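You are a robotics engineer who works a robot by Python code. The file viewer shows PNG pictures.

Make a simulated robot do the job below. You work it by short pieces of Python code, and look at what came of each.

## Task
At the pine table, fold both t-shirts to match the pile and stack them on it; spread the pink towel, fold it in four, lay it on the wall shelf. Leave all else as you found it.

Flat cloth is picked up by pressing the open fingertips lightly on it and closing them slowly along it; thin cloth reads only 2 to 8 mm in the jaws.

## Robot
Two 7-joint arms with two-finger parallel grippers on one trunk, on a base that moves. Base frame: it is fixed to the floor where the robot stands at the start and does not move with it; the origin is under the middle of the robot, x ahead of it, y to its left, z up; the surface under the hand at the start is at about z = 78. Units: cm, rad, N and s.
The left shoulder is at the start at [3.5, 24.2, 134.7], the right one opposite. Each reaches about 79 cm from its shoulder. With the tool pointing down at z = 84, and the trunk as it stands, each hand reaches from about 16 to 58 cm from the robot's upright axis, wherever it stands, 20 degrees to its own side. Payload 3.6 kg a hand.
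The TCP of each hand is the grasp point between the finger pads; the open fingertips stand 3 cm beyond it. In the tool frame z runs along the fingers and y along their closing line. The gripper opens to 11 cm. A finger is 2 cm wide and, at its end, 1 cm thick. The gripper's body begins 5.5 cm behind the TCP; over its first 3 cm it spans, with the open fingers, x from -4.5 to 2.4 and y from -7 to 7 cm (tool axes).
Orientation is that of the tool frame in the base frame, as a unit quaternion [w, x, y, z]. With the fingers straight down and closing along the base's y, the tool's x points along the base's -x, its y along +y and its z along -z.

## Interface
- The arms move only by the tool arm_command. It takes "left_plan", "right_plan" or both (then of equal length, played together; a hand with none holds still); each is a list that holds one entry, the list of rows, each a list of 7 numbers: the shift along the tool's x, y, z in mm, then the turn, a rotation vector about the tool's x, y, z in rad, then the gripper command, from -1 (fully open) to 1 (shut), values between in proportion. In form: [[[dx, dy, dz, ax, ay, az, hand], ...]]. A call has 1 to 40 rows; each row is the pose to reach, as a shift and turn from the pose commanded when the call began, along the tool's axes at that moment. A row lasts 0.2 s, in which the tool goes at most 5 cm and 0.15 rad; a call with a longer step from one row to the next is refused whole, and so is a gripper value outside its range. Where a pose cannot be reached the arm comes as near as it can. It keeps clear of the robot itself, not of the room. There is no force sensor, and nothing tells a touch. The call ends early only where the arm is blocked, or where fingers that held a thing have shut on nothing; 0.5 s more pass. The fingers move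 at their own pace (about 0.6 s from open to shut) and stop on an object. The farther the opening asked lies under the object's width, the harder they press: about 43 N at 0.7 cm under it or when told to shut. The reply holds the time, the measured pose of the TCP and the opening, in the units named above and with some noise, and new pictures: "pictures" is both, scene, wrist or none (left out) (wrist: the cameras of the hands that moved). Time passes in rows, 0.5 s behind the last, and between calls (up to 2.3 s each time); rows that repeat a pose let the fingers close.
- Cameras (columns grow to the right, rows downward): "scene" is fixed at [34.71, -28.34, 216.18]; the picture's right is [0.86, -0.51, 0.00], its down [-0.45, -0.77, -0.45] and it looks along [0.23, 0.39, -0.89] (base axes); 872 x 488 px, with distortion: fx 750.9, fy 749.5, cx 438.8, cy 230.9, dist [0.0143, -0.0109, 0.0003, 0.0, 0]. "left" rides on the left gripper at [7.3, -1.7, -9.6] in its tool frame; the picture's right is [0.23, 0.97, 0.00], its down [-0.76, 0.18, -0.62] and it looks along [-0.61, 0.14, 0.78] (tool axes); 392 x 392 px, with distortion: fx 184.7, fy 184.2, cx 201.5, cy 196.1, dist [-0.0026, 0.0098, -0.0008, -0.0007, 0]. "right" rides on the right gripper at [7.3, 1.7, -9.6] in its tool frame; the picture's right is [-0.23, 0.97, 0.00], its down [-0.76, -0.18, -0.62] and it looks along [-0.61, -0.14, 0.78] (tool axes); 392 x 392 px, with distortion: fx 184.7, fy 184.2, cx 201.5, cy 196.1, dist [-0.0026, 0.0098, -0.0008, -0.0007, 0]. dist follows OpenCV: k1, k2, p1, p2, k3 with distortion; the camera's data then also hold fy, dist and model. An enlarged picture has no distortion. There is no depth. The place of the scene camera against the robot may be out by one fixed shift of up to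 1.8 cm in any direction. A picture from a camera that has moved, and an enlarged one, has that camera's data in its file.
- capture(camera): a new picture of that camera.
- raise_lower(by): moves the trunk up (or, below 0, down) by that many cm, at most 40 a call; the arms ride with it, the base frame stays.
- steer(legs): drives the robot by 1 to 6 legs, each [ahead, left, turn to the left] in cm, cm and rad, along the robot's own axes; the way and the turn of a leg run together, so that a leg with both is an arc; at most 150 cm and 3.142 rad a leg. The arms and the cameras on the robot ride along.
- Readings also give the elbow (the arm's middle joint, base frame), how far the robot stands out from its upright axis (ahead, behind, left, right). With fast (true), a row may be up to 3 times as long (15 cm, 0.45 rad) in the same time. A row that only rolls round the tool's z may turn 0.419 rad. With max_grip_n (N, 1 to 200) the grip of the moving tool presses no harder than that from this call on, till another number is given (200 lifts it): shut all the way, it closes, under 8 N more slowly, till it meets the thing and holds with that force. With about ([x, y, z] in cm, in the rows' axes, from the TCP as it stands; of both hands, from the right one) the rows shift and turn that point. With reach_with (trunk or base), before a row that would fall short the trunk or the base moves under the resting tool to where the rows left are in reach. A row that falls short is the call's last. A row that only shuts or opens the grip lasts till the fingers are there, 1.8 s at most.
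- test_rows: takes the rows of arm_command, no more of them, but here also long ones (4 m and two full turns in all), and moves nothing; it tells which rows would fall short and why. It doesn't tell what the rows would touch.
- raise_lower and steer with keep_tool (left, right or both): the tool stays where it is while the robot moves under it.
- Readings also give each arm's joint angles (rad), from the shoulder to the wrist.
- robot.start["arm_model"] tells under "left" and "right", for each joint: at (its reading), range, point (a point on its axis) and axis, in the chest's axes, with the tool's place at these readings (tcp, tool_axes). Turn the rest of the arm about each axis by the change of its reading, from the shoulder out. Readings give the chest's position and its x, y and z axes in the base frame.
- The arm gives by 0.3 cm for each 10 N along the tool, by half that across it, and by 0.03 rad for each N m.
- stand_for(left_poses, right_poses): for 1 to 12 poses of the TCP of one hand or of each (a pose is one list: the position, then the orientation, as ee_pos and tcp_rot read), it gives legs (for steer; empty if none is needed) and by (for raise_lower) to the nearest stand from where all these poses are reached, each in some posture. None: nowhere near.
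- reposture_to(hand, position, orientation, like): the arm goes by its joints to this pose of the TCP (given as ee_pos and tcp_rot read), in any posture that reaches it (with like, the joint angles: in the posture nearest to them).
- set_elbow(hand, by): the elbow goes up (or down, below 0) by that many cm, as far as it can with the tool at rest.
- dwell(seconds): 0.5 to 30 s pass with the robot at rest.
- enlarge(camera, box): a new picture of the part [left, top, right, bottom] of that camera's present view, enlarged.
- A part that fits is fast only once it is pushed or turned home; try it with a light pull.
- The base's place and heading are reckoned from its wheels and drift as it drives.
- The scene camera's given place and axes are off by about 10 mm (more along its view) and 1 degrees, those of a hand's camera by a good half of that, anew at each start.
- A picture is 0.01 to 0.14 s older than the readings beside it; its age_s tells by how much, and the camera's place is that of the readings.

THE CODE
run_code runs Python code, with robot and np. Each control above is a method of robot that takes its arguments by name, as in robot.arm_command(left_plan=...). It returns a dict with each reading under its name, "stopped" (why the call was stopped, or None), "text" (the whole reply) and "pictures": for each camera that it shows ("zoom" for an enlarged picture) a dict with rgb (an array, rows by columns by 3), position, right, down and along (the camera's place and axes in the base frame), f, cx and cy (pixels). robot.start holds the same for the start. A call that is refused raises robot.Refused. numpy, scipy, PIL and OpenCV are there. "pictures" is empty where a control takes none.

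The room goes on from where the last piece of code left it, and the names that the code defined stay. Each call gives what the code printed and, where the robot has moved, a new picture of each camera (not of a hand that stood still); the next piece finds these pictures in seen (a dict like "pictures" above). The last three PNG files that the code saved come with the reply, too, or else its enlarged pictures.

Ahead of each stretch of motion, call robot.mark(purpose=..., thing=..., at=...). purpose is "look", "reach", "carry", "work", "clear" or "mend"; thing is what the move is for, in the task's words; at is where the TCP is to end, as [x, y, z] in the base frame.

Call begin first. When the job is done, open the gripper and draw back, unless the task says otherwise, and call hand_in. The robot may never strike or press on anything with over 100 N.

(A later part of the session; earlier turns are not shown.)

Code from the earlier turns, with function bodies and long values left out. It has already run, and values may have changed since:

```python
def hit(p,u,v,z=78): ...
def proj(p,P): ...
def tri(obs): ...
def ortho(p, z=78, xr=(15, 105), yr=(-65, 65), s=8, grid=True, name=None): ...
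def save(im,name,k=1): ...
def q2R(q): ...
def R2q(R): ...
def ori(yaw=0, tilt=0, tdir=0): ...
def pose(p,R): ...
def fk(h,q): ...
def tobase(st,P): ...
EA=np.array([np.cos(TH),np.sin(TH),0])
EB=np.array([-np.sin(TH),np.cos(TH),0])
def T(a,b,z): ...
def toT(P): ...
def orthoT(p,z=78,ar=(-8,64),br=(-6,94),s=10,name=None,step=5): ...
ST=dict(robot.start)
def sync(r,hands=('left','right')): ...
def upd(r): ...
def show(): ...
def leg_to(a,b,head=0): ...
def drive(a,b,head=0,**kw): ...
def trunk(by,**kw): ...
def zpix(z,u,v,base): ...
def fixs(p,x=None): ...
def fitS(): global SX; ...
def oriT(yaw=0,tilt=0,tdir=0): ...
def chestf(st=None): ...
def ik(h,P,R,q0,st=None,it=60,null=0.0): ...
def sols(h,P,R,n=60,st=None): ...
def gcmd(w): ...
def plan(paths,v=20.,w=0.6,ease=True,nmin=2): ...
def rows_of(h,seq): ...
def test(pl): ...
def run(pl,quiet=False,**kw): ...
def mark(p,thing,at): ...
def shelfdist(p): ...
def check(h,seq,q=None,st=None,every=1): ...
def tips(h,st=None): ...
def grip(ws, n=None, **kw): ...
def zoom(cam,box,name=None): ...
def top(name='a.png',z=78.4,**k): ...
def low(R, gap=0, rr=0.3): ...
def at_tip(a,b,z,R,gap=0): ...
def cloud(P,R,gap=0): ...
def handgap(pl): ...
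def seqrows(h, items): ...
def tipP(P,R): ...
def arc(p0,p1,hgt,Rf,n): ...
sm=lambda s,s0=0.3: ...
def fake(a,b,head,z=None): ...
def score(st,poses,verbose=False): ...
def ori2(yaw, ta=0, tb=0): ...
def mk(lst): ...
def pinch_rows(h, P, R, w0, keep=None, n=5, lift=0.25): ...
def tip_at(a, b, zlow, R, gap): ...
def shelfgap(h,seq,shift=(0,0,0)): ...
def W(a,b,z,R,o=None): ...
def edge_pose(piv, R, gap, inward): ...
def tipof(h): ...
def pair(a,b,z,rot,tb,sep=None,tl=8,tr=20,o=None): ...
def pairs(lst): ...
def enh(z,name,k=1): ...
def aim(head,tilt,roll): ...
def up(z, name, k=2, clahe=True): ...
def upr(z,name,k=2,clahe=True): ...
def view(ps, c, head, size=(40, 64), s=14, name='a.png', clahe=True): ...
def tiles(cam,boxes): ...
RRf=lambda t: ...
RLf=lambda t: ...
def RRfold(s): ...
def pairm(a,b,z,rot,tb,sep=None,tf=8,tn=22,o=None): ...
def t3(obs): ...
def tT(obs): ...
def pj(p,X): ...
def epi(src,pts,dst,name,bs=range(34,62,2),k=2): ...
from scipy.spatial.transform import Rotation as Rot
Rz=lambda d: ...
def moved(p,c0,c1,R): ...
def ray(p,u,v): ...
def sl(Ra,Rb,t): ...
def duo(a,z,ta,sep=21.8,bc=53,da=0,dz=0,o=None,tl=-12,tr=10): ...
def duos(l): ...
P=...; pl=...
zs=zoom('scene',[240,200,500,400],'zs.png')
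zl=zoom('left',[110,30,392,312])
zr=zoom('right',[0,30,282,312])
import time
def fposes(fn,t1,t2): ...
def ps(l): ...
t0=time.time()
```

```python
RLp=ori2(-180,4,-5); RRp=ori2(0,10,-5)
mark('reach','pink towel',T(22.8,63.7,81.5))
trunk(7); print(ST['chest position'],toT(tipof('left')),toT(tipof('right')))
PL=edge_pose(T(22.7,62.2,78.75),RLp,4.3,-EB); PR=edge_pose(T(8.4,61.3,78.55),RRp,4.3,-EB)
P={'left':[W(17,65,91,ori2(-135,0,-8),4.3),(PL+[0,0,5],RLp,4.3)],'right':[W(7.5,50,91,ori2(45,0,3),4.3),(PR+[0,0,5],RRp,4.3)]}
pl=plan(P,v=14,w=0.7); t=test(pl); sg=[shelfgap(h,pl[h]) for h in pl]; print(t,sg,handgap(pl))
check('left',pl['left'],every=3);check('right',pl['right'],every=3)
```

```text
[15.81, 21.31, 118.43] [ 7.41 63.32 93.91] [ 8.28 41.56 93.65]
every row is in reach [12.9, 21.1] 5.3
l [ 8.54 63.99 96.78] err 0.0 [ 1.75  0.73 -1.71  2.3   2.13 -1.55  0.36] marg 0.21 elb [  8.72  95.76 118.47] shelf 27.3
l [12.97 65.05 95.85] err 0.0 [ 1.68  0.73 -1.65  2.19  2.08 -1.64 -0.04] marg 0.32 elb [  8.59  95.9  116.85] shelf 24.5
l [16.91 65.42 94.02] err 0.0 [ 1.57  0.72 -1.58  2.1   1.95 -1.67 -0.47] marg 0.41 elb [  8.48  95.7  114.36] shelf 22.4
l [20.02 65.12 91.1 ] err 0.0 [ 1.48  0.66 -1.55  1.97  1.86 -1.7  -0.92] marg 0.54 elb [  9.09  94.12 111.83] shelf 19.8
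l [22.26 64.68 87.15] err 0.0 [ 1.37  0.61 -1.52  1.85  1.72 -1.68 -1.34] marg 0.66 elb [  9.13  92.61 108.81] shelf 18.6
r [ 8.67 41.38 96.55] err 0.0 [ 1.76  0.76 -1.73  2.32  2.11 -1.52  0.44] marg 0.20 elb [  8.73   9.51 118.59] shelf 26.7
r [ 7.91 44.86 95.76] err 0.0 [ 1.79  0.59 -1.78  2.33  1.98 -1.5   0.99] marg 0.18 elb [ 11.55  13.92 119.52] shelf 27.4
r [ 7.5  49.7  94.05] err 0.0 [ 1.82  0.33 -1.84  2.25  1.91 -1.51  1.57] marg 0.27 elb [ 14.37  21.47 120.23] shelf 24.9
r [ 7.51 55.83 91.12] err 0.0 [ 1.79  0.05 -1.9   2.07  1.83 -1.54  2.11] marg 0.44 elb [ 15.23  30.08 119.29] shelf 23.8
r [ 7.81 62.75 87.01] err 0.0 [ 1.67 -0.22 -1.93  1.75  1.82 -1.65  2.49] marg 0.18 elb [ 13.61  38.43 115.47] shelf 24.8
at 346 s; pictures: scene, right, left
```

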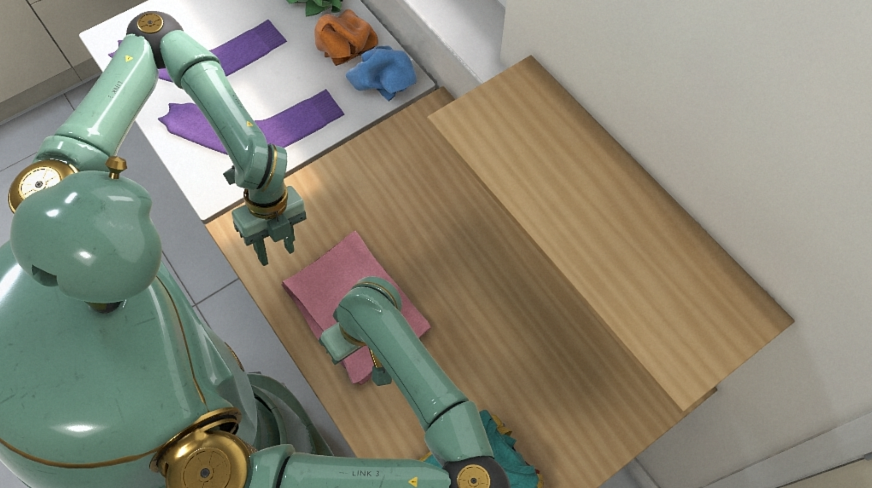

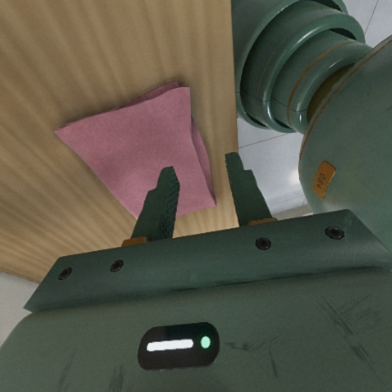

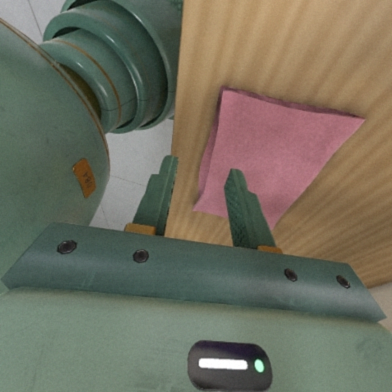

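```python
l=fposes(pair,4,10)
for h,k in (('left',0),('right',1)):
    check(h,pl[h][::2]+[(w[k][0],w[k][1],0) for w in l],every=1) if False else None
    q=check(h,[pl[h][-1]],q=None,every=1) if False else None
mark('reach','pink towel',PL); run(pl)
zl=zoom('left',[60,30,340,310]); zr=zoom('right',[52,30,332,310])
orthoT(zl,78.7,(10,30),(52,72),32,'o2.png',1)
orthoT(zr,78.7,(2,22),(52,72),32,'o3.png',1)
for h,k in (('left',0),('right',1)):
    check(h,[(w[k][0],w[k][1],0) for w in l],every=1)
```

```text
left cmd [22.49 64.6  86.59] err [-0.04 -0.03  0.08] gap 4.3 q [ 1.4   0.6  -1.58  1.84  1.72 -1.63 -1.4 ]
right cmd [ 7.88 63.7  86.43] err [-0.02 -0.07  0.01] gap 4.3 q [ 1.78 -0.31 -2.04  1.7   1.87 -1.47  2.48]
l [22.39 63.76 81.48] err 0.0 [ 1.28  0.55 -1.57  1.74  1.57 -1.55 -1.45] marg 0.77 elb [  8.87  91.03 106.13] shelf 20.6
l [22.39 52.8  90.99] err 0.0 [ 1.52  0.21 -1.59  1.63  1.88 -1.83 -1.14] marg 0.61 elb [ 14.02  80.82 111.85] shelf 17.3
l [22.39 43.76 82.98] err 0.0 [ 1.3  -0.05 -1.56  1.28  1.61 -1.66 -1.29] marg 0.35 elb [ 11.88  72.63 105.5 ] shelf 19.4
l [22.39 38.92 82.96] err 0.0 [ 1.27 -0.19 -1.52  1.1   1.56 -1.6  -1.36] marg 0.21 elb [ 10.78  68.39 105.29] shelf 19.5
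r [ 7.68 63.76 81.44] err 0.0 [ 1.5  -0.26 -1.99  1.61  1.69 -1.65  2.49] marg 0.14 elb [ 12.28  39.54 110.47] shelf 26.0
r [ 7.68 52.8  90.95] err 0.0 [ 1.75  0.14 -1.9   2.19  1.74 -1.65  2.61] marg 0.32 elb [ 15.21  27.29 118.04] shelf 23.5
r [ 7.68 43.76 82.94] err 0.0 [ 1.51  0.4  -2.02  2.25  1.48 -1.75  2.53] marg 0.26 elb [ 12.79  19.19 110.59] shelf 25.5
r [ 7.68 38.91 82.93] err 0.0 [ 1.44  0.57 -1.99  2.32  1.46 -1.85  2.47] marg 0.19 elb [ 10.36  14.34 109.46] shelf 28.0
at 349 s; pictures: scene, right, left, o2.png, o3.png
```

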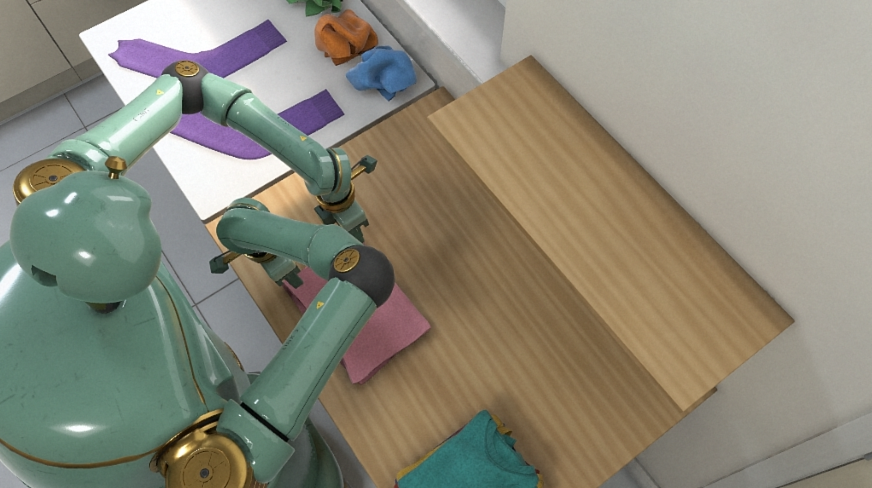

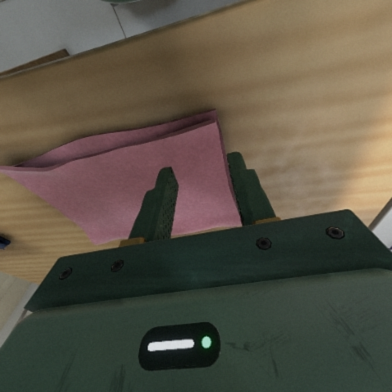

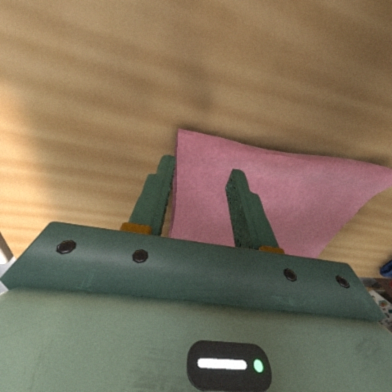

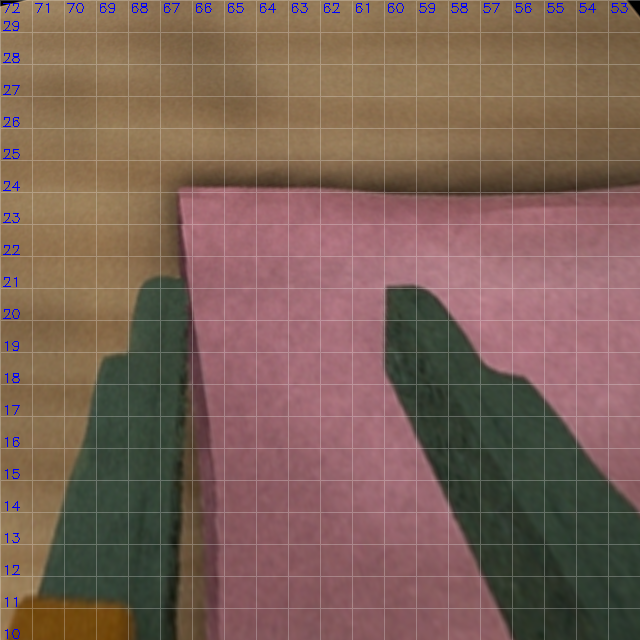

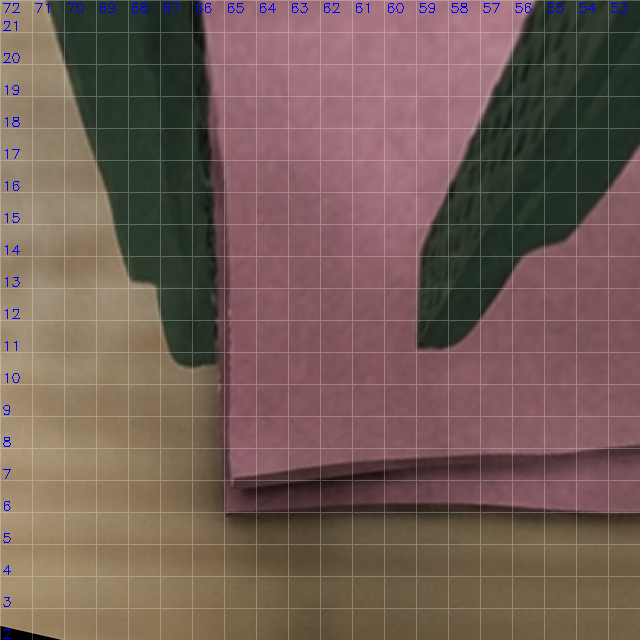

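```python
RLp=ori2(-180,4,-7); RRp=ori2(0,10,-7)
PL=edge_pose(T(22.6,62.7,78.65),RLp,4.3,-EB); PR=edge_pose(T(8.4,61.35,78.45),RRp,4.3,-EB)
P={'left':[(PL+[0,0,1.6],RLp,4.3),(PL,RLp,4.3)],'right':[(PR+[0,0,1.6],RRp,4.3),(PR,RRp,4.3)]}
pl=plan(P,v=[6,3],w=0.5); t=test(pl); print(t)
if t.startswith('every'):
    mark('reach','pink towel',PL); run(pl)
    zl=zoom('left',[120,90,300,270]); upr(zl,'zl.png',2,False)
    zr=zoom('right',[110,90,290,270]); upr(zr,'zr.png',2,False)
```

```text
every row is in reach
left cmd [22.39 65.2  81.41] err [-0.03  0.02  0.25] gap 4.32 q [ 1.28  0.61 -1.57  1.77  1.58 -1.5  -1.5 ]
right cmd [ 7.88 63.84 81.24] err [-0.01 -0.07  0.2 ] gap 4.3 q [ 1.52 -0.29 -2.01  1.58  1.74 -1.65  2.48]
at 351 s; pictures: scene, right, left, zl.png, zr.png
```

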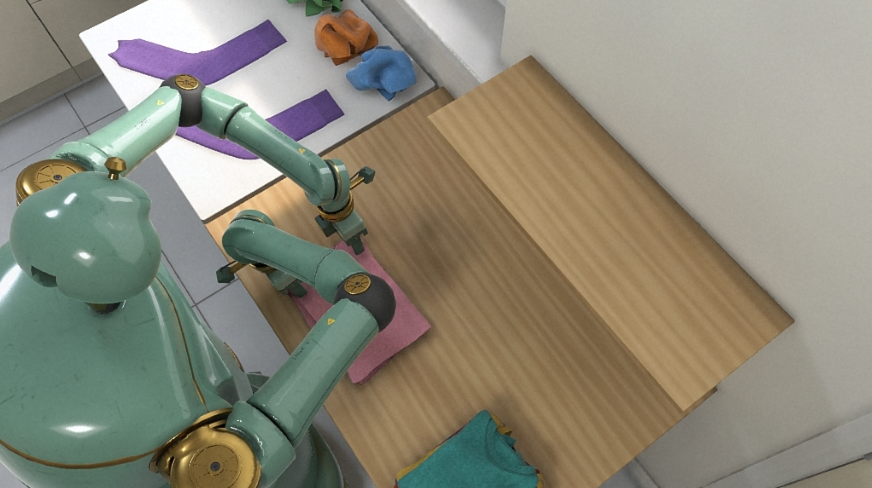

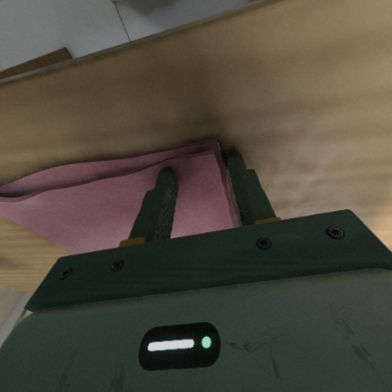

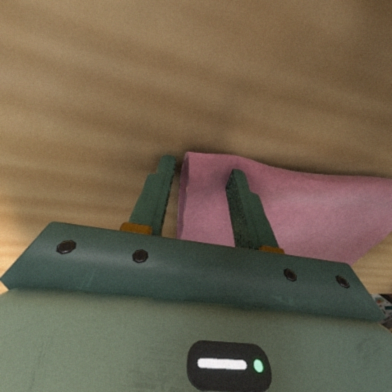

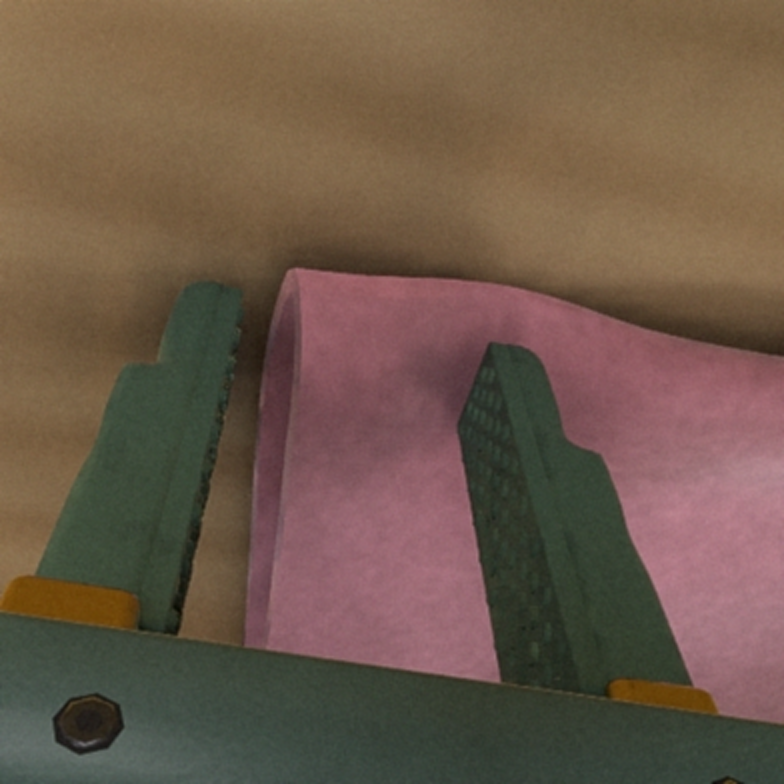

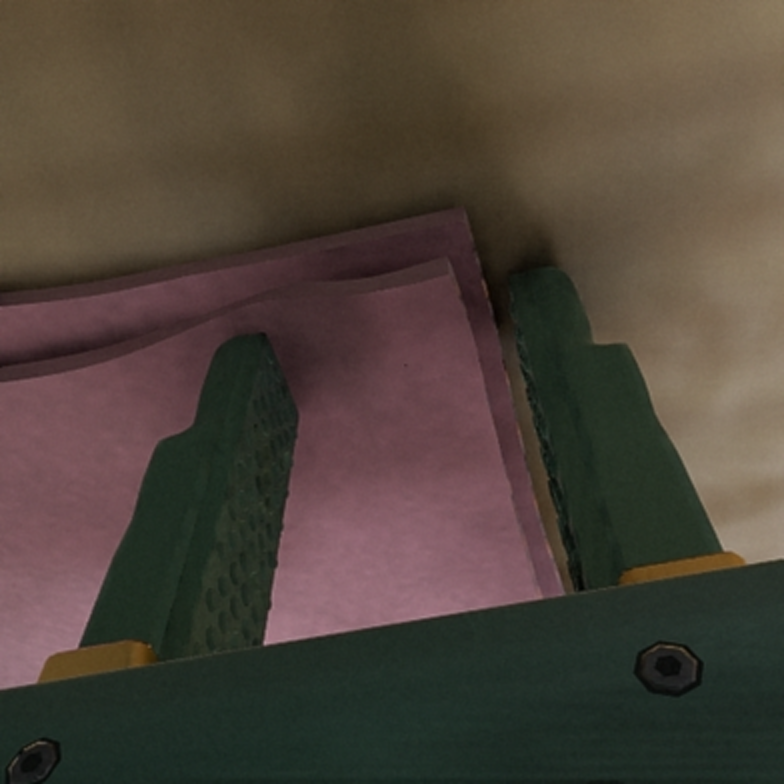

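```python
pl={'left':pinch_rows('left',PL,RLp,4.3,keep=-EB,n=7,lift=0.35),'right':pinch_rows('right',PR,RRp,4.3,keep=-EB,n=7,lift=0.35)}
mark('work','pink towel',pl['left'][-1][0]); run(pl)
zl=zoom('left',[120,90,300,270]); upr(zl,'zl.png',2,False)
zr=zoom('right',[110,90,290,270]); upr(zr,'zr.png',2,False)
print(toT(tipof('left')),toT(tipof('right')))
```

```text
left cmd [22.39 63.51 81.96] err [-0.07  0.01  0.11] gap 1.15 q [ 1.29  0.57 -1.57  1.76  1.59 -1.52 -1.47]
right cmd [ 7.88 62.16 81.8 ] err [ 0.01 -0.03  0.08] gap 0.86 q [ 1.54 -0.25 -2.01  1.66  1.74 -1.66  2.51]
[22.6  63.15 78.99] [ 8.4  61.8  78.87]
at 354 s; pictures: scene, right, left, zl.png, zr.png
```

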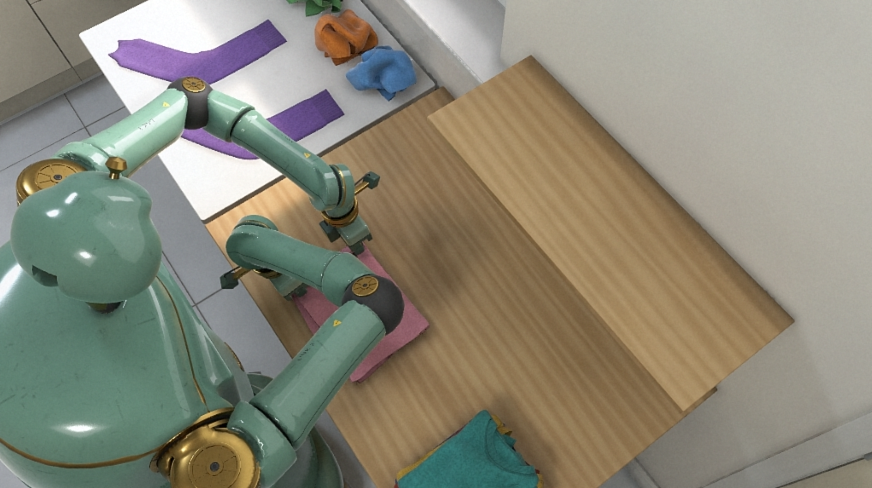

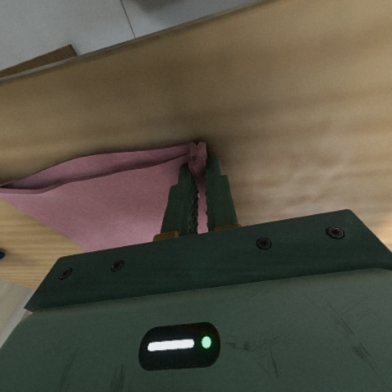

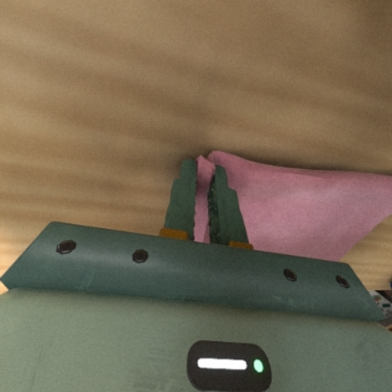

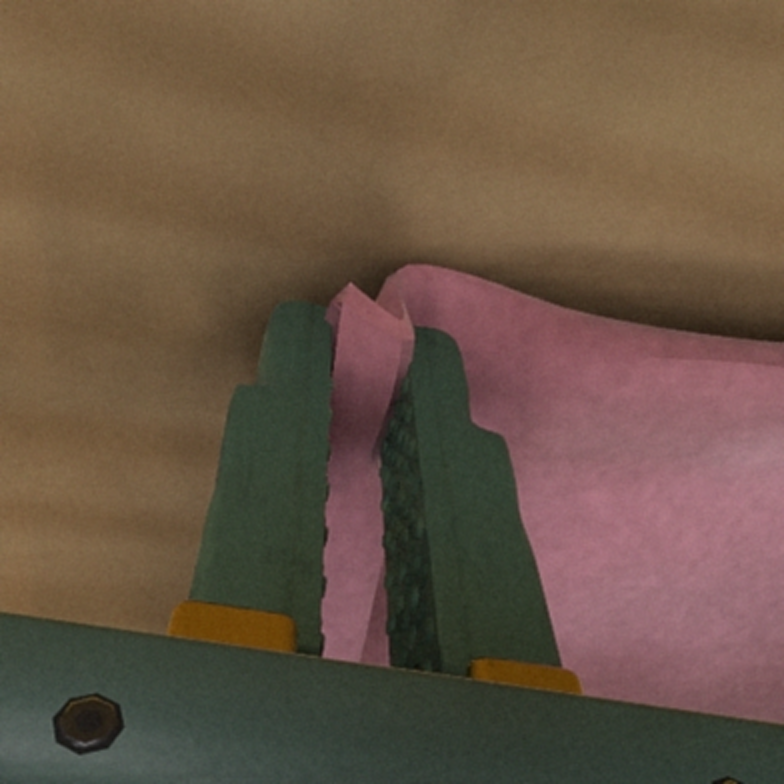

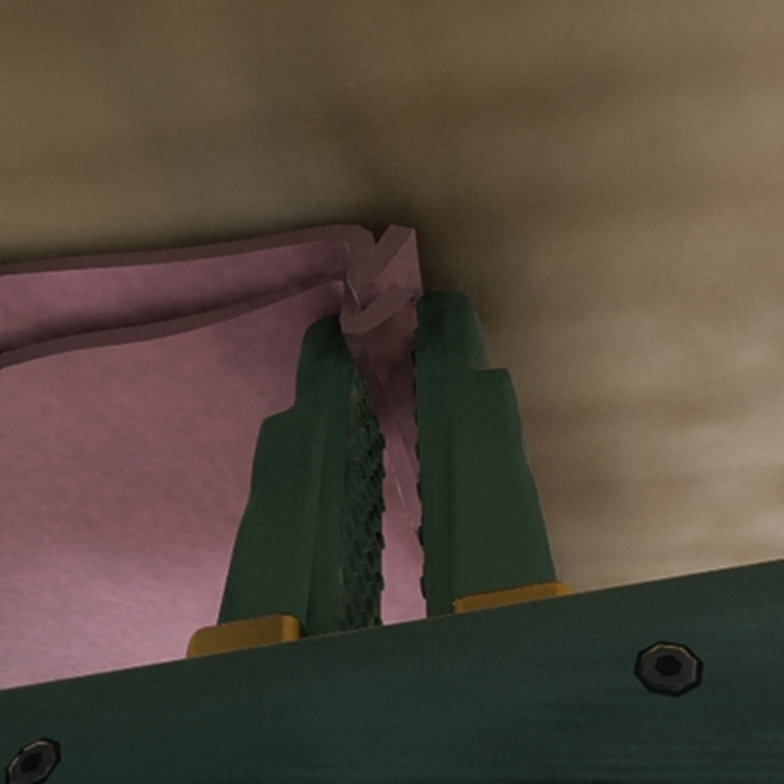

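```python
def f2(bl,br,z,tb,o=None,al=22.6,ar=8.4): return (W(al,bl,z,ori2(-180,4,tb),o),W(ar,br,z-0.15,ori2(0,10,tb),o))
fold=[f2(61,59.7,81.3,-6),f2(57.5,56.3,85,-4),f2(53.5,52.5,88,-1),f2(49.8,48.9,85.6,1),f2(47,46.2,83,2)]
P=duos(fold); pl=plan(P,v=8,w=0.45); t=test(pl); print(t,handgap(pl))
if t.startswith('every'):
    mark('work','pink towel',P['left'][-1][0]); run(pl)
    zl=zoom('left',[60,30,340,310]); zr=zoom('right',[52,30,332,310])
    orthoT(zl,78.7,(10,30),(36,58),32,'o2.png',1)
    orthoT(zr,78.7,(2,22),(36,58),32,'o3.png',1)
    zs=zoom('scene',[260,220,500,400],'zs.png')
```

```text
every row is in reach 5.2
left cmd [22.39 46.9  85.99] err [-0.11 -0.04  0.08] gap 1.15 q [ 1.46 -0.02 -1.67  1.37  1.79 -1.75 -1.19]
right cmd [ 7.88 46.1  85.8 ] err [-0.07 -0.08  0.1 ] gap 0.84 q [ 1.06  0.48 -1.5   2.31  1.57 -2.21  2.5 ]
at 358 s; pictures: scene, right, left, o2.png, o3.png, zs.png
```

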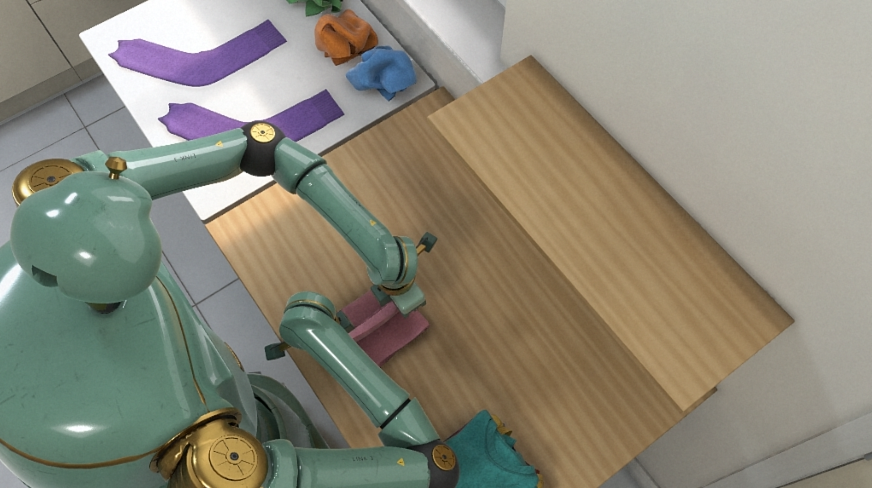

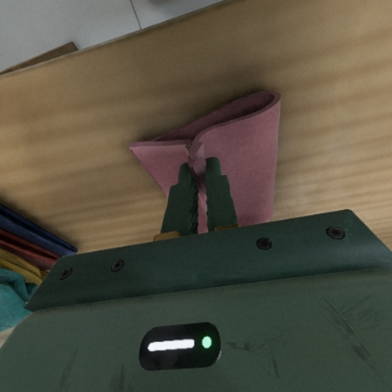

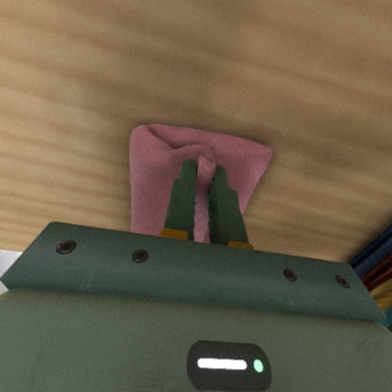

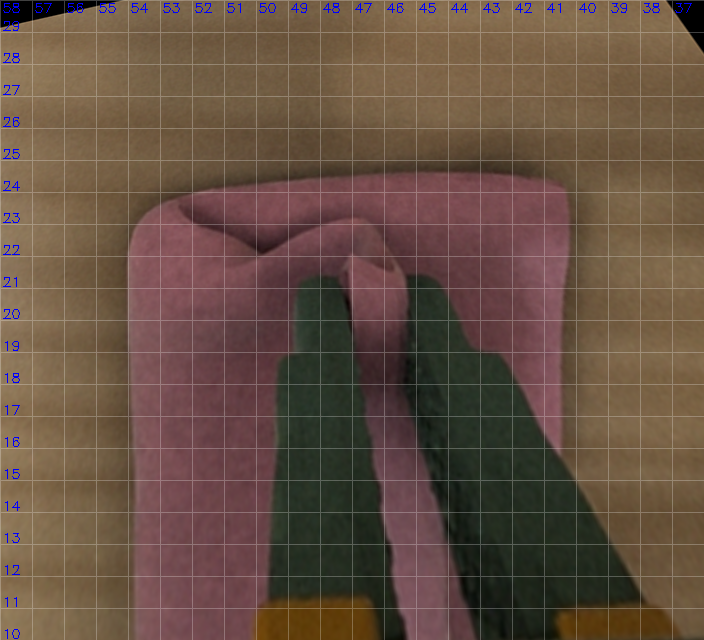

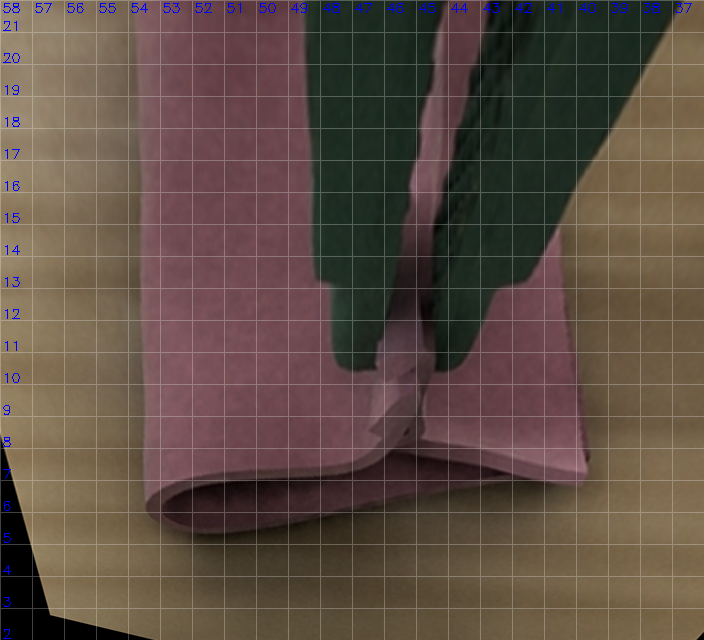

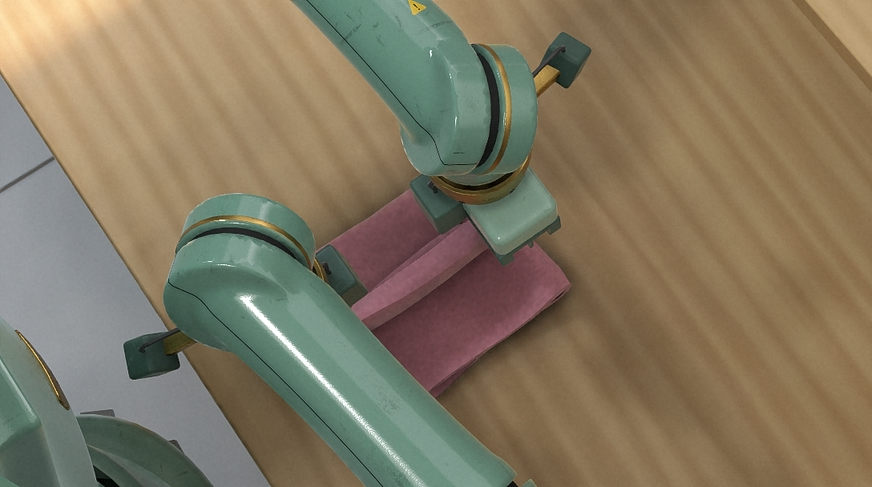

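```python
dn=[f2(45,44.3,81.5,2),f2(43.5,42.9,80.2,2)]
P=duos(dn); pl=plan(P,v=4,w=0.45); t=test(pl); print(t)
if t.startswith('every'):
    mark('work','pink towel',P['left'][-1][0]); run(pl)
    zl=zoom('left',[100,70,320,290]); zr=zoom('right',[90,70,310,290])
    orthoT(zl,79,(10,30),(36,58),32,'o2.png',1)
    orthoT(zr,79,(2,22),(36,58),32,'o3.png',1)
    zs=zoom('scene',[260,220,500,400],'zs.png')
```

```text
every row is in reach
left cmd [22.39 43.4  83.19] err [-0.13  0.02  0.06] gap 1.15 q [ 1.39 -0.15 -1.67  1.18  1.73 -1.71 -1.25]
right cmd [ 7.88 42.8  83.  ] err [-0.04 -0.08  0.17] gap 0.86 q [ 0.95  0.61 -1.46  2.32  1.41 -2.1   2.32]
at 360 s; pictures: scene, right, left, o2.png, o3.png, zs.png
```

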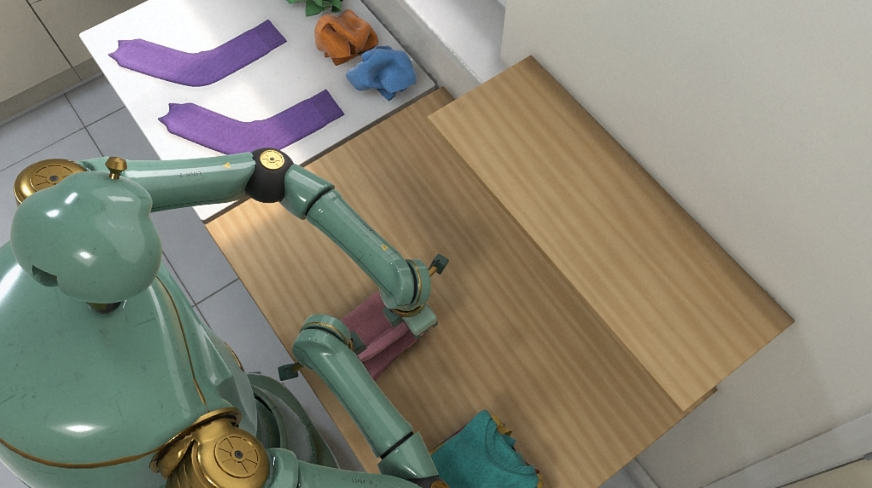

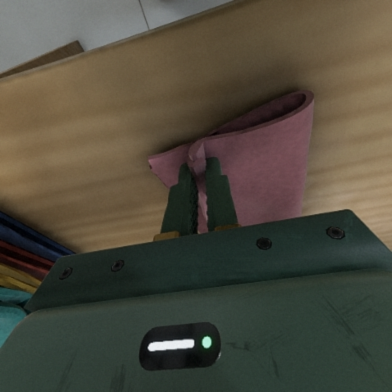

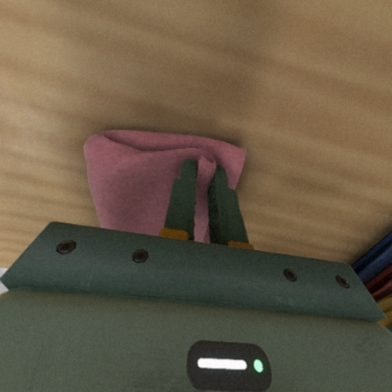

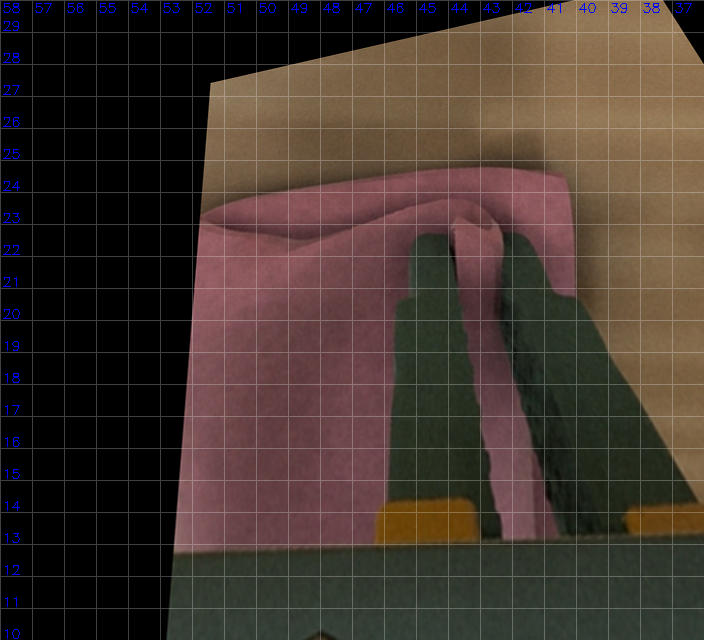

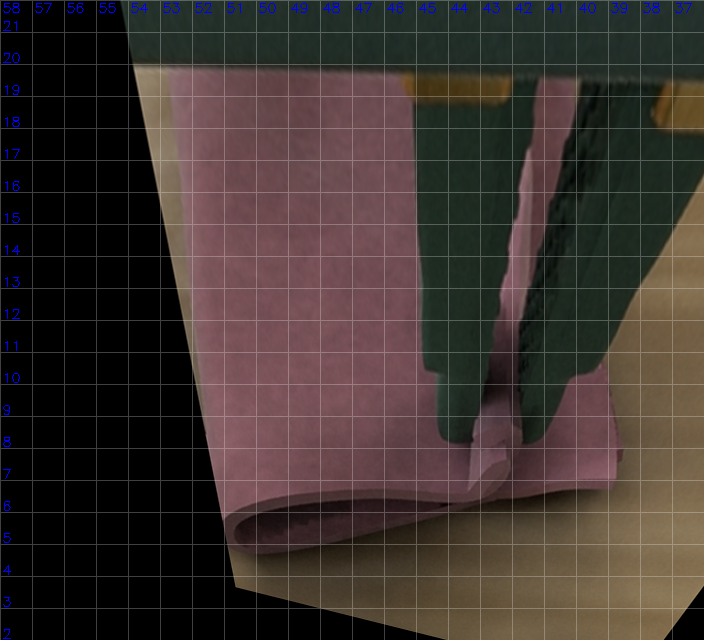

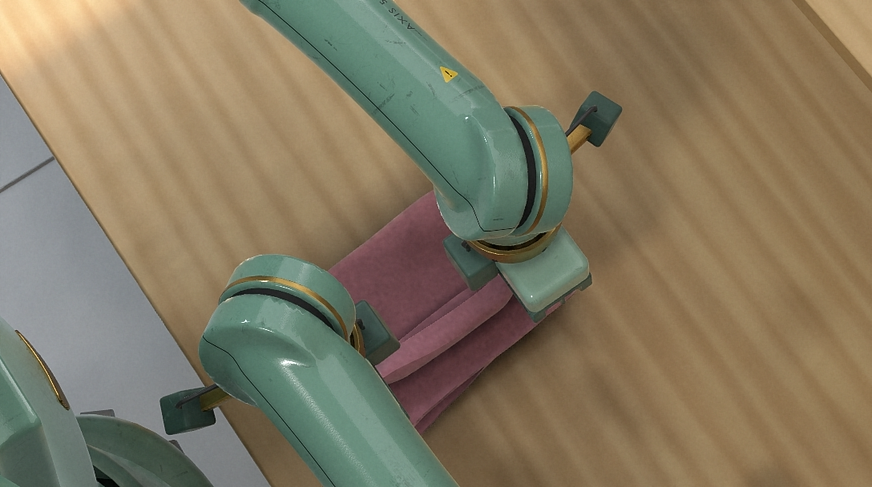

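```python
rel=[f2(42.9,42.2,80.6,1,o=2.0),f2(41.2,40.4,80.9,0,o=2.9),f2(38.8,37.9,80.9,0,o=2.9),f2(38.8,37.8,83,0,o=3.2),f2(41.5,40,89,0,o=4.5)]
P=duos(rel); pl=plan(P,v=[4,5,5,7,10],w=0.45); t=test(pl); print(t,handgap(pl))
if t.startswith('every'):
    mark('clear','pink towel',P['left'][-1][0]); run(pl)
    zl=zoom('left',[30,30,330,330]); zr=zoom('right',[60,30,360,330])
    upr(zl,'zl.png',2,False); upr(zr,'zr.png',2,False)
    zs=zoom('scene',[260,220,500,400],'zs.png')
```

```text
every row is in reach 5.2
left cmd [22.39 41.5  91.99] err [-0.1  -0.03  0.08] gap 4.46 q [ 1.53 -0.16 -1.57  1.25  1.9  -1.85 -1.15]
right cmd [ 7.88 40.   91.8 ] err [-0.02 -0.11  0.09] gap 4.37 q [ 1.25  0.68 -1.45  2.5   1.83 -2.23  2.53]
at 363 s; pictures: scene, right, left, zl.png, zr.png, zs.png
```

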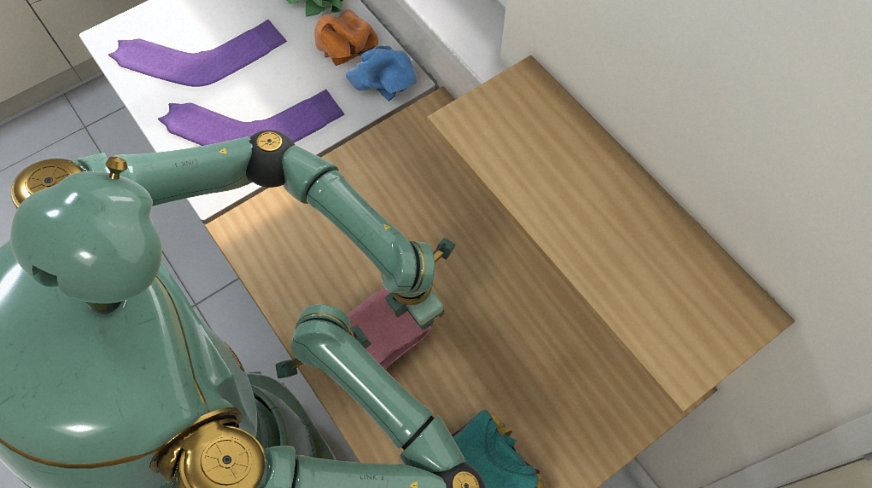

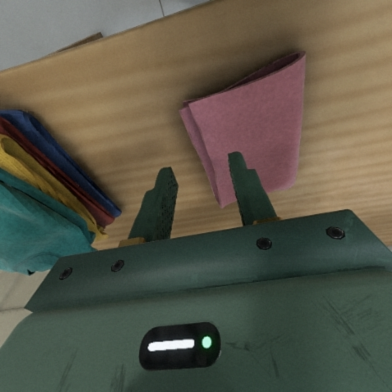

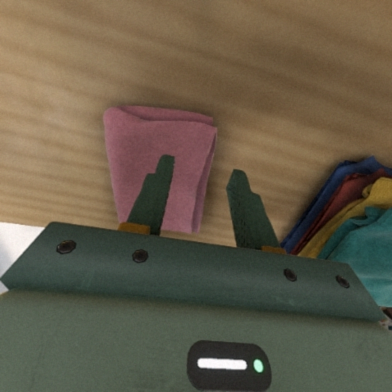

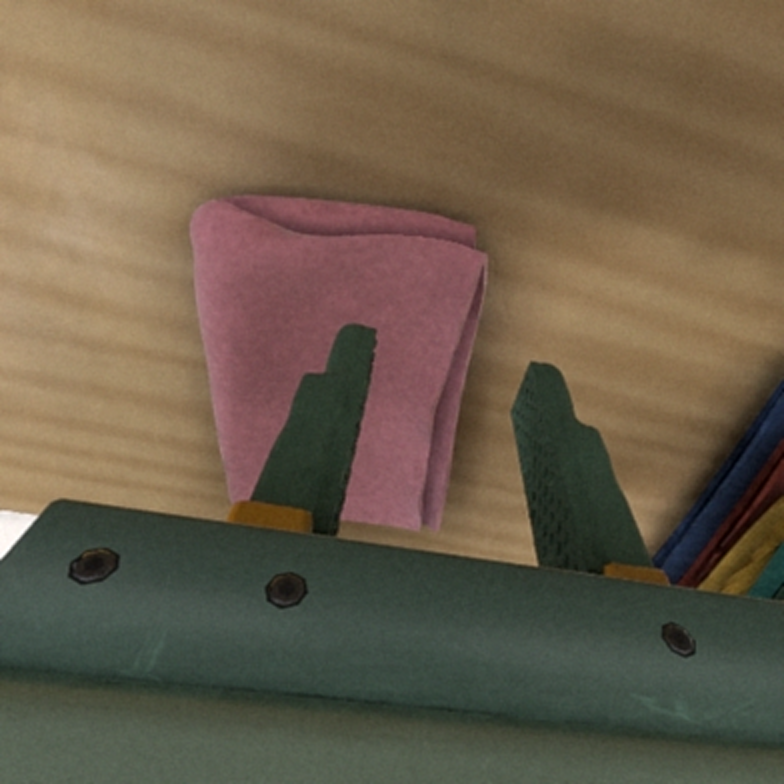

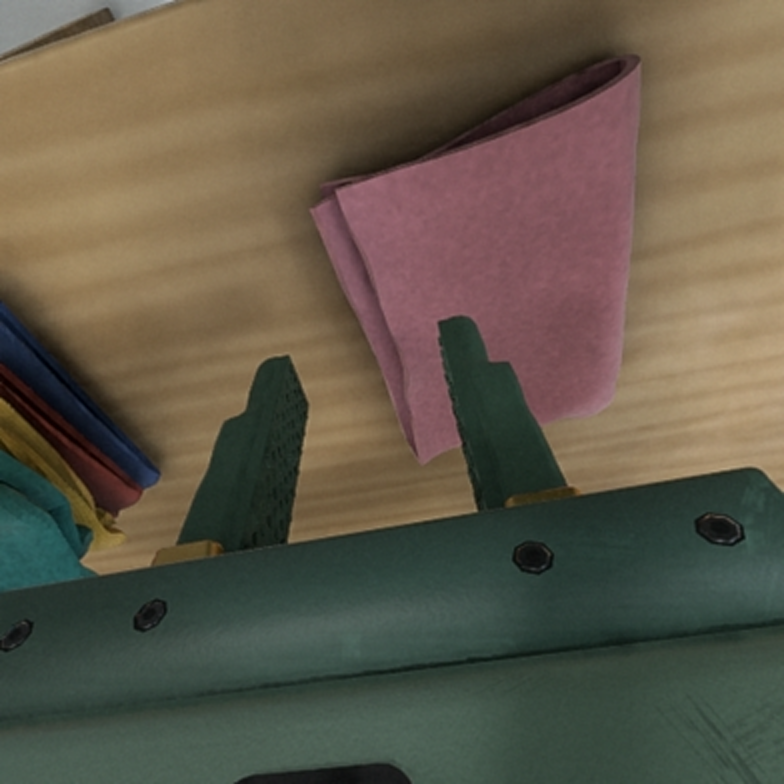

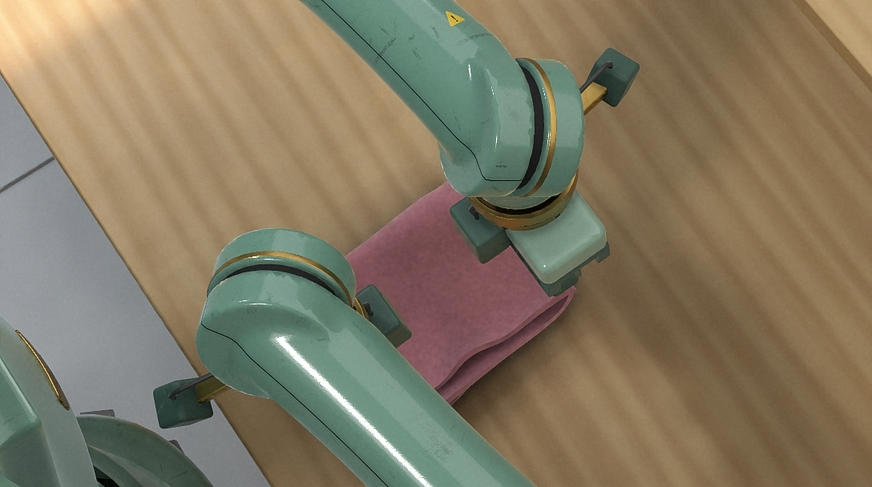

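```python
zl=zoom('left',[80,85,240,245]); zr=zoom('right',[160,40,330,210])
orthoT(zl,79.3,(2,28),(34,58),30,'o2.png',1)
orthoT(zr,79.3,(2,28),(34,58),30,'o3.png',1)
upr(zoom('right',[170,35,315,180]),'zr.png',2,True)
print(toT(np.array(zl['position'])),toT(np.array(zr['position'])))
```

```text
[ 28.96  43.19 102.1 ] [ -0.97  41.65 100.16]
at 363 s; pictures: o2.png, o3.png, zr.png
```

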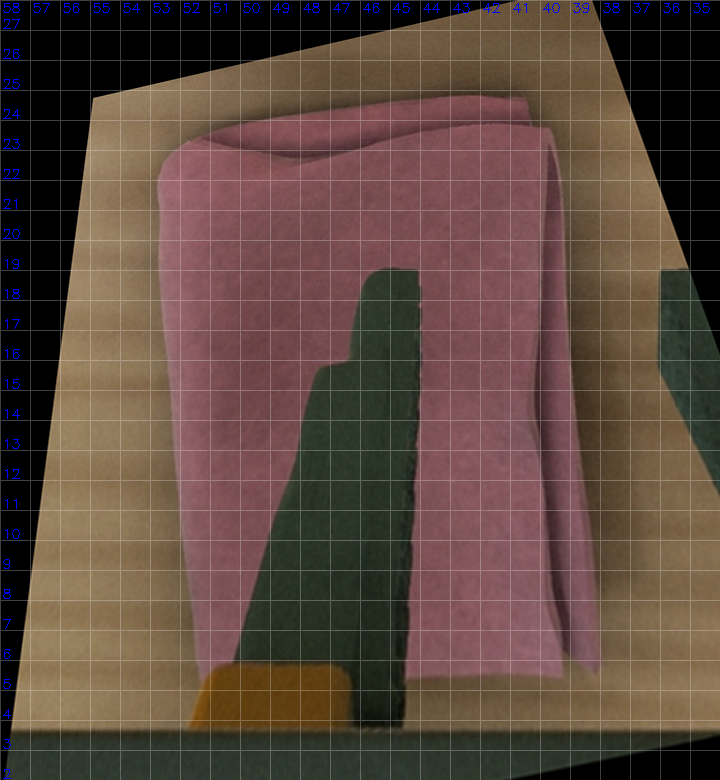

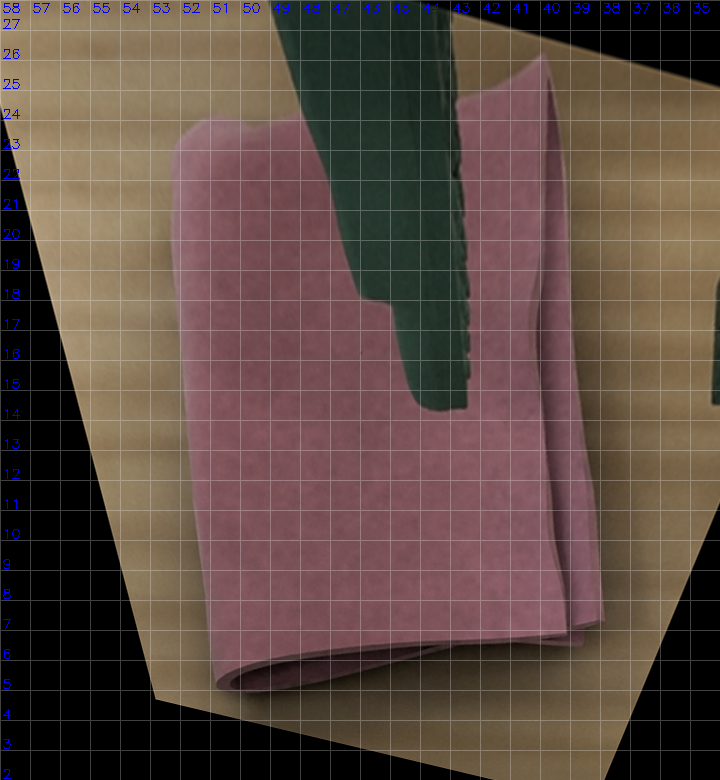

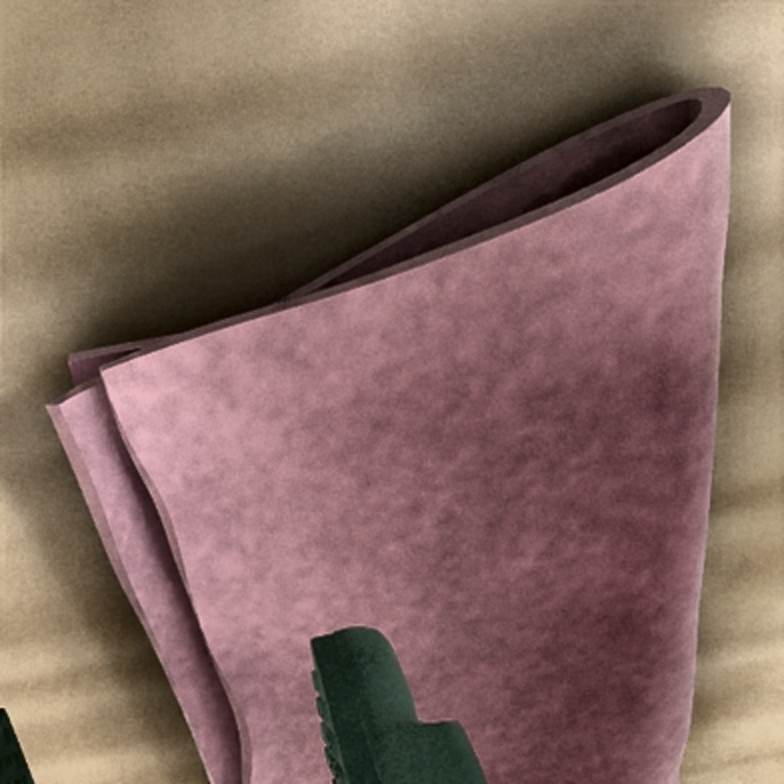

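```python
def Rpk(tilt,lean=22,yaw=3):
    R=ori2(90,0,lean)                       # closing axis level, along a
    R=Rot.from_rotvec(-EB*np.radians(tilt)).as_matrix()@R
    return Rz(yaw)@R
R=Rpk(10); print(R.round(2),'z.a',R[:,2]@EA,'y',R[:,1]@EA,R[2,1])
piv=T(11.0,44.3,78.95); Pk=edge_pose(piv,R,6,EA); print(toT(Pk))
P={'right':[W(7.5,42.5,87.5,ori2(50,10,10),6),(Pk+[0,0,4],R,6)],'left':[W(21,55,92,ori2(-150,5,-5),4.5),W(16,68,94,ori2(-110,8,-20),4.5)]}
pl=plan(P,v=14,w=0.7); t=test(pl); print(t,handgap(pl))
check('right',pl['right']+[(Pk,R,0),(edge_pose(piv,Rpk(20),3,EA),Rpk(20),0)],every=2); check('left',pl['left'],every=4)
def Rsh(tb,ta=27): return Rot.from_rotvec(EA*np.radians(tb)).as_matrix()@ori2(0,ta,0)
print(Rsh(-15)[:,2]@EB)
for z in (128,132,136):
    ws=[W(25,30,131,Rsh(0)),W(46.5,24,130,Rsh(0)),W(46.5,24,127,Rsh(0)),W(46.5,31,120,Rsh(-10)),W(46.5,37,115.5,Rsh(-15)),W(46.5,40,116,Rsh(-10))]
    print(z,score(fake(-23.5,53,0,z),{'right':[(w[0],w[1]) for w in ws]},verbose=(z==132)))
```

```text
[[ 0.19 -0.98  0.11]
 [-0.91 -0.14  0.39]
 [-0.37 -0.17 -0.91]] z.a 0.14117774233232444 y -0.9834581082132787 -0.17364817766693025
[ 7.63 43.   81.43]
right hand would fall short: row 4, 5, 6, 7, 8 (row 4: joint 4 at its end (1 is at the shoulder); short by 0.5 cm and 0.14 rad; another posture of the arm reaches the last pose; with reach_with the robot looks for a place from which the rows are in reach) 5.6
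r [ 7.79 40.14 91.8 ] err 0.0 [ 1.34  0.69 -1.54  2.5   1.77 -2.11  2.45] marg 0.01 elb [  8.16  11.33 108.39] shelf 30.2
r [ 7.38 40.78 91.61] err 0.4 [ 1.42  0.69 -1.65  2.51  1.66 -1.95  2.18] marg 0.00 elb [  8.71  11.17 110.25] shelf 29.6
r [ 7.08 41.42 91.13] err 1.0 [ 1.39  0.71 -1.65  2.51  1.58 -1.88  1.87] marg 0.00 elb [  8.17  10.71 109.62] shelf 30.2
r [ 6.98 41.94 90.48] err 0.6 [ 1.34  0.74 -1.62  2.51  1.51 -1.81  1.53] marg 0.00 elb [  7.23  10.05 108.5 ] shelf 31.2
r [ 7.05 42.37 89.42] err 0.3 [ 1.23  0.78 -1.57  2.51  1.39 -1.73  1.16] marg 0.00 elb [  5.46   8.96 106.7 ] shelf 33.1
r [ 7.25 42.73 87.69] err 0.0 [ 1.15  0.83 -1.56  2.48  1.27 -1.57  0.76] marg 0.03 elb [  3.63   7.84 105.44] shelf 34.8
r [ 7.55 42.96 85.82] err 0.0 [ 1.08  0.86 -1.55  2.43  1.2  -1.42  0.39] marg 0.09 elb [  2.26   7.08 104.68] shelf 34.4
r [ 7.63 43.   81.43] err 0.0 [ 0.97  0.85 -1.56  2.32  1.07 -1.3   0.24] marg 0.19 elb [  0.76   7.32 102.51] shelf 35.5
l [22.4  42.24 92.19] err 0.0 [ 1.53 -0.13 -1.57  1.29  1.9  -1.85 -1.11] marg 0.27 elb [ 13.67  70.3  112.38] shelf 17.2
l [21.64 50.38 94.08] err 0.0 [ 1.58  0.18 -1.57  1.66  1.93 -1.8  -0.76] marg 0.58 elb [ 14.51  79.86 113.8 ] shelf 18.1
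l [19.64 59.38 95.62] err 0.0 [ 1.59  0.54 -1.54  1.99  1.89 -1.68 -0.44] marg 0.52 elb [ 11.51  90.8  114.35] shelf 20.3
l [15.99 68.18 96.71] err 0.0 [ 1.5   0.97 -1.46  2.29  1.82 -1.47 -0.21] marg 0.23 elb [  2.97 101.34 114.07] shelf 28.1
-0.23060945777054936
128 0.17043851343676442
r [ 23.64  30.   133.67] err 0.0 [ 2.01  0.88 -1.42  1.92  2.23 -2.05  1.73] m 0.59 elb [  1.02   6.71 140.58] shelf 43.7
r [ 45.14  24.   132.67] err 0.0 [ 1.83  0.37 -1.23  0.63  1.81 -1.83  0.81] m 0.28 elb [  9.82  20.12 139.04] shelf 34.2
r [ 45.14  24.   129.67] err 0.0 [ 1.77  0.42 -1.23  0.74  1.78 -1.78  0.84] m 0.39 elb [  9.74  18.54 137.  ] shelf 31.8
r [ 45.14  31.46 122.63] err 0.0 [ 1.67  0.32 -1.36  0.89  1.62 -1.74  1.04] m 0.54 elb [ 11.03  21.73 133.92] shelf 25.6
r [ 45.14  37.69 118.08] err 0.0 [ 1.62  0.15 -1.43  0.8   1.51 -1.71  1.12] m 0.45 elb [ 11.86  27.05 132.07] shelf 21.0
r [ 45.14  40.46 118.63] err 0.0 [ 1.62  0.1  -1.39  0.76  1.53 -1.69  1.13] m 0.41 elb [ 11.91  28.43 132.27] shelf 21.9
132 0.2816366594702331
136 0.35172356261425397
at 363 s; pictures: scene
```

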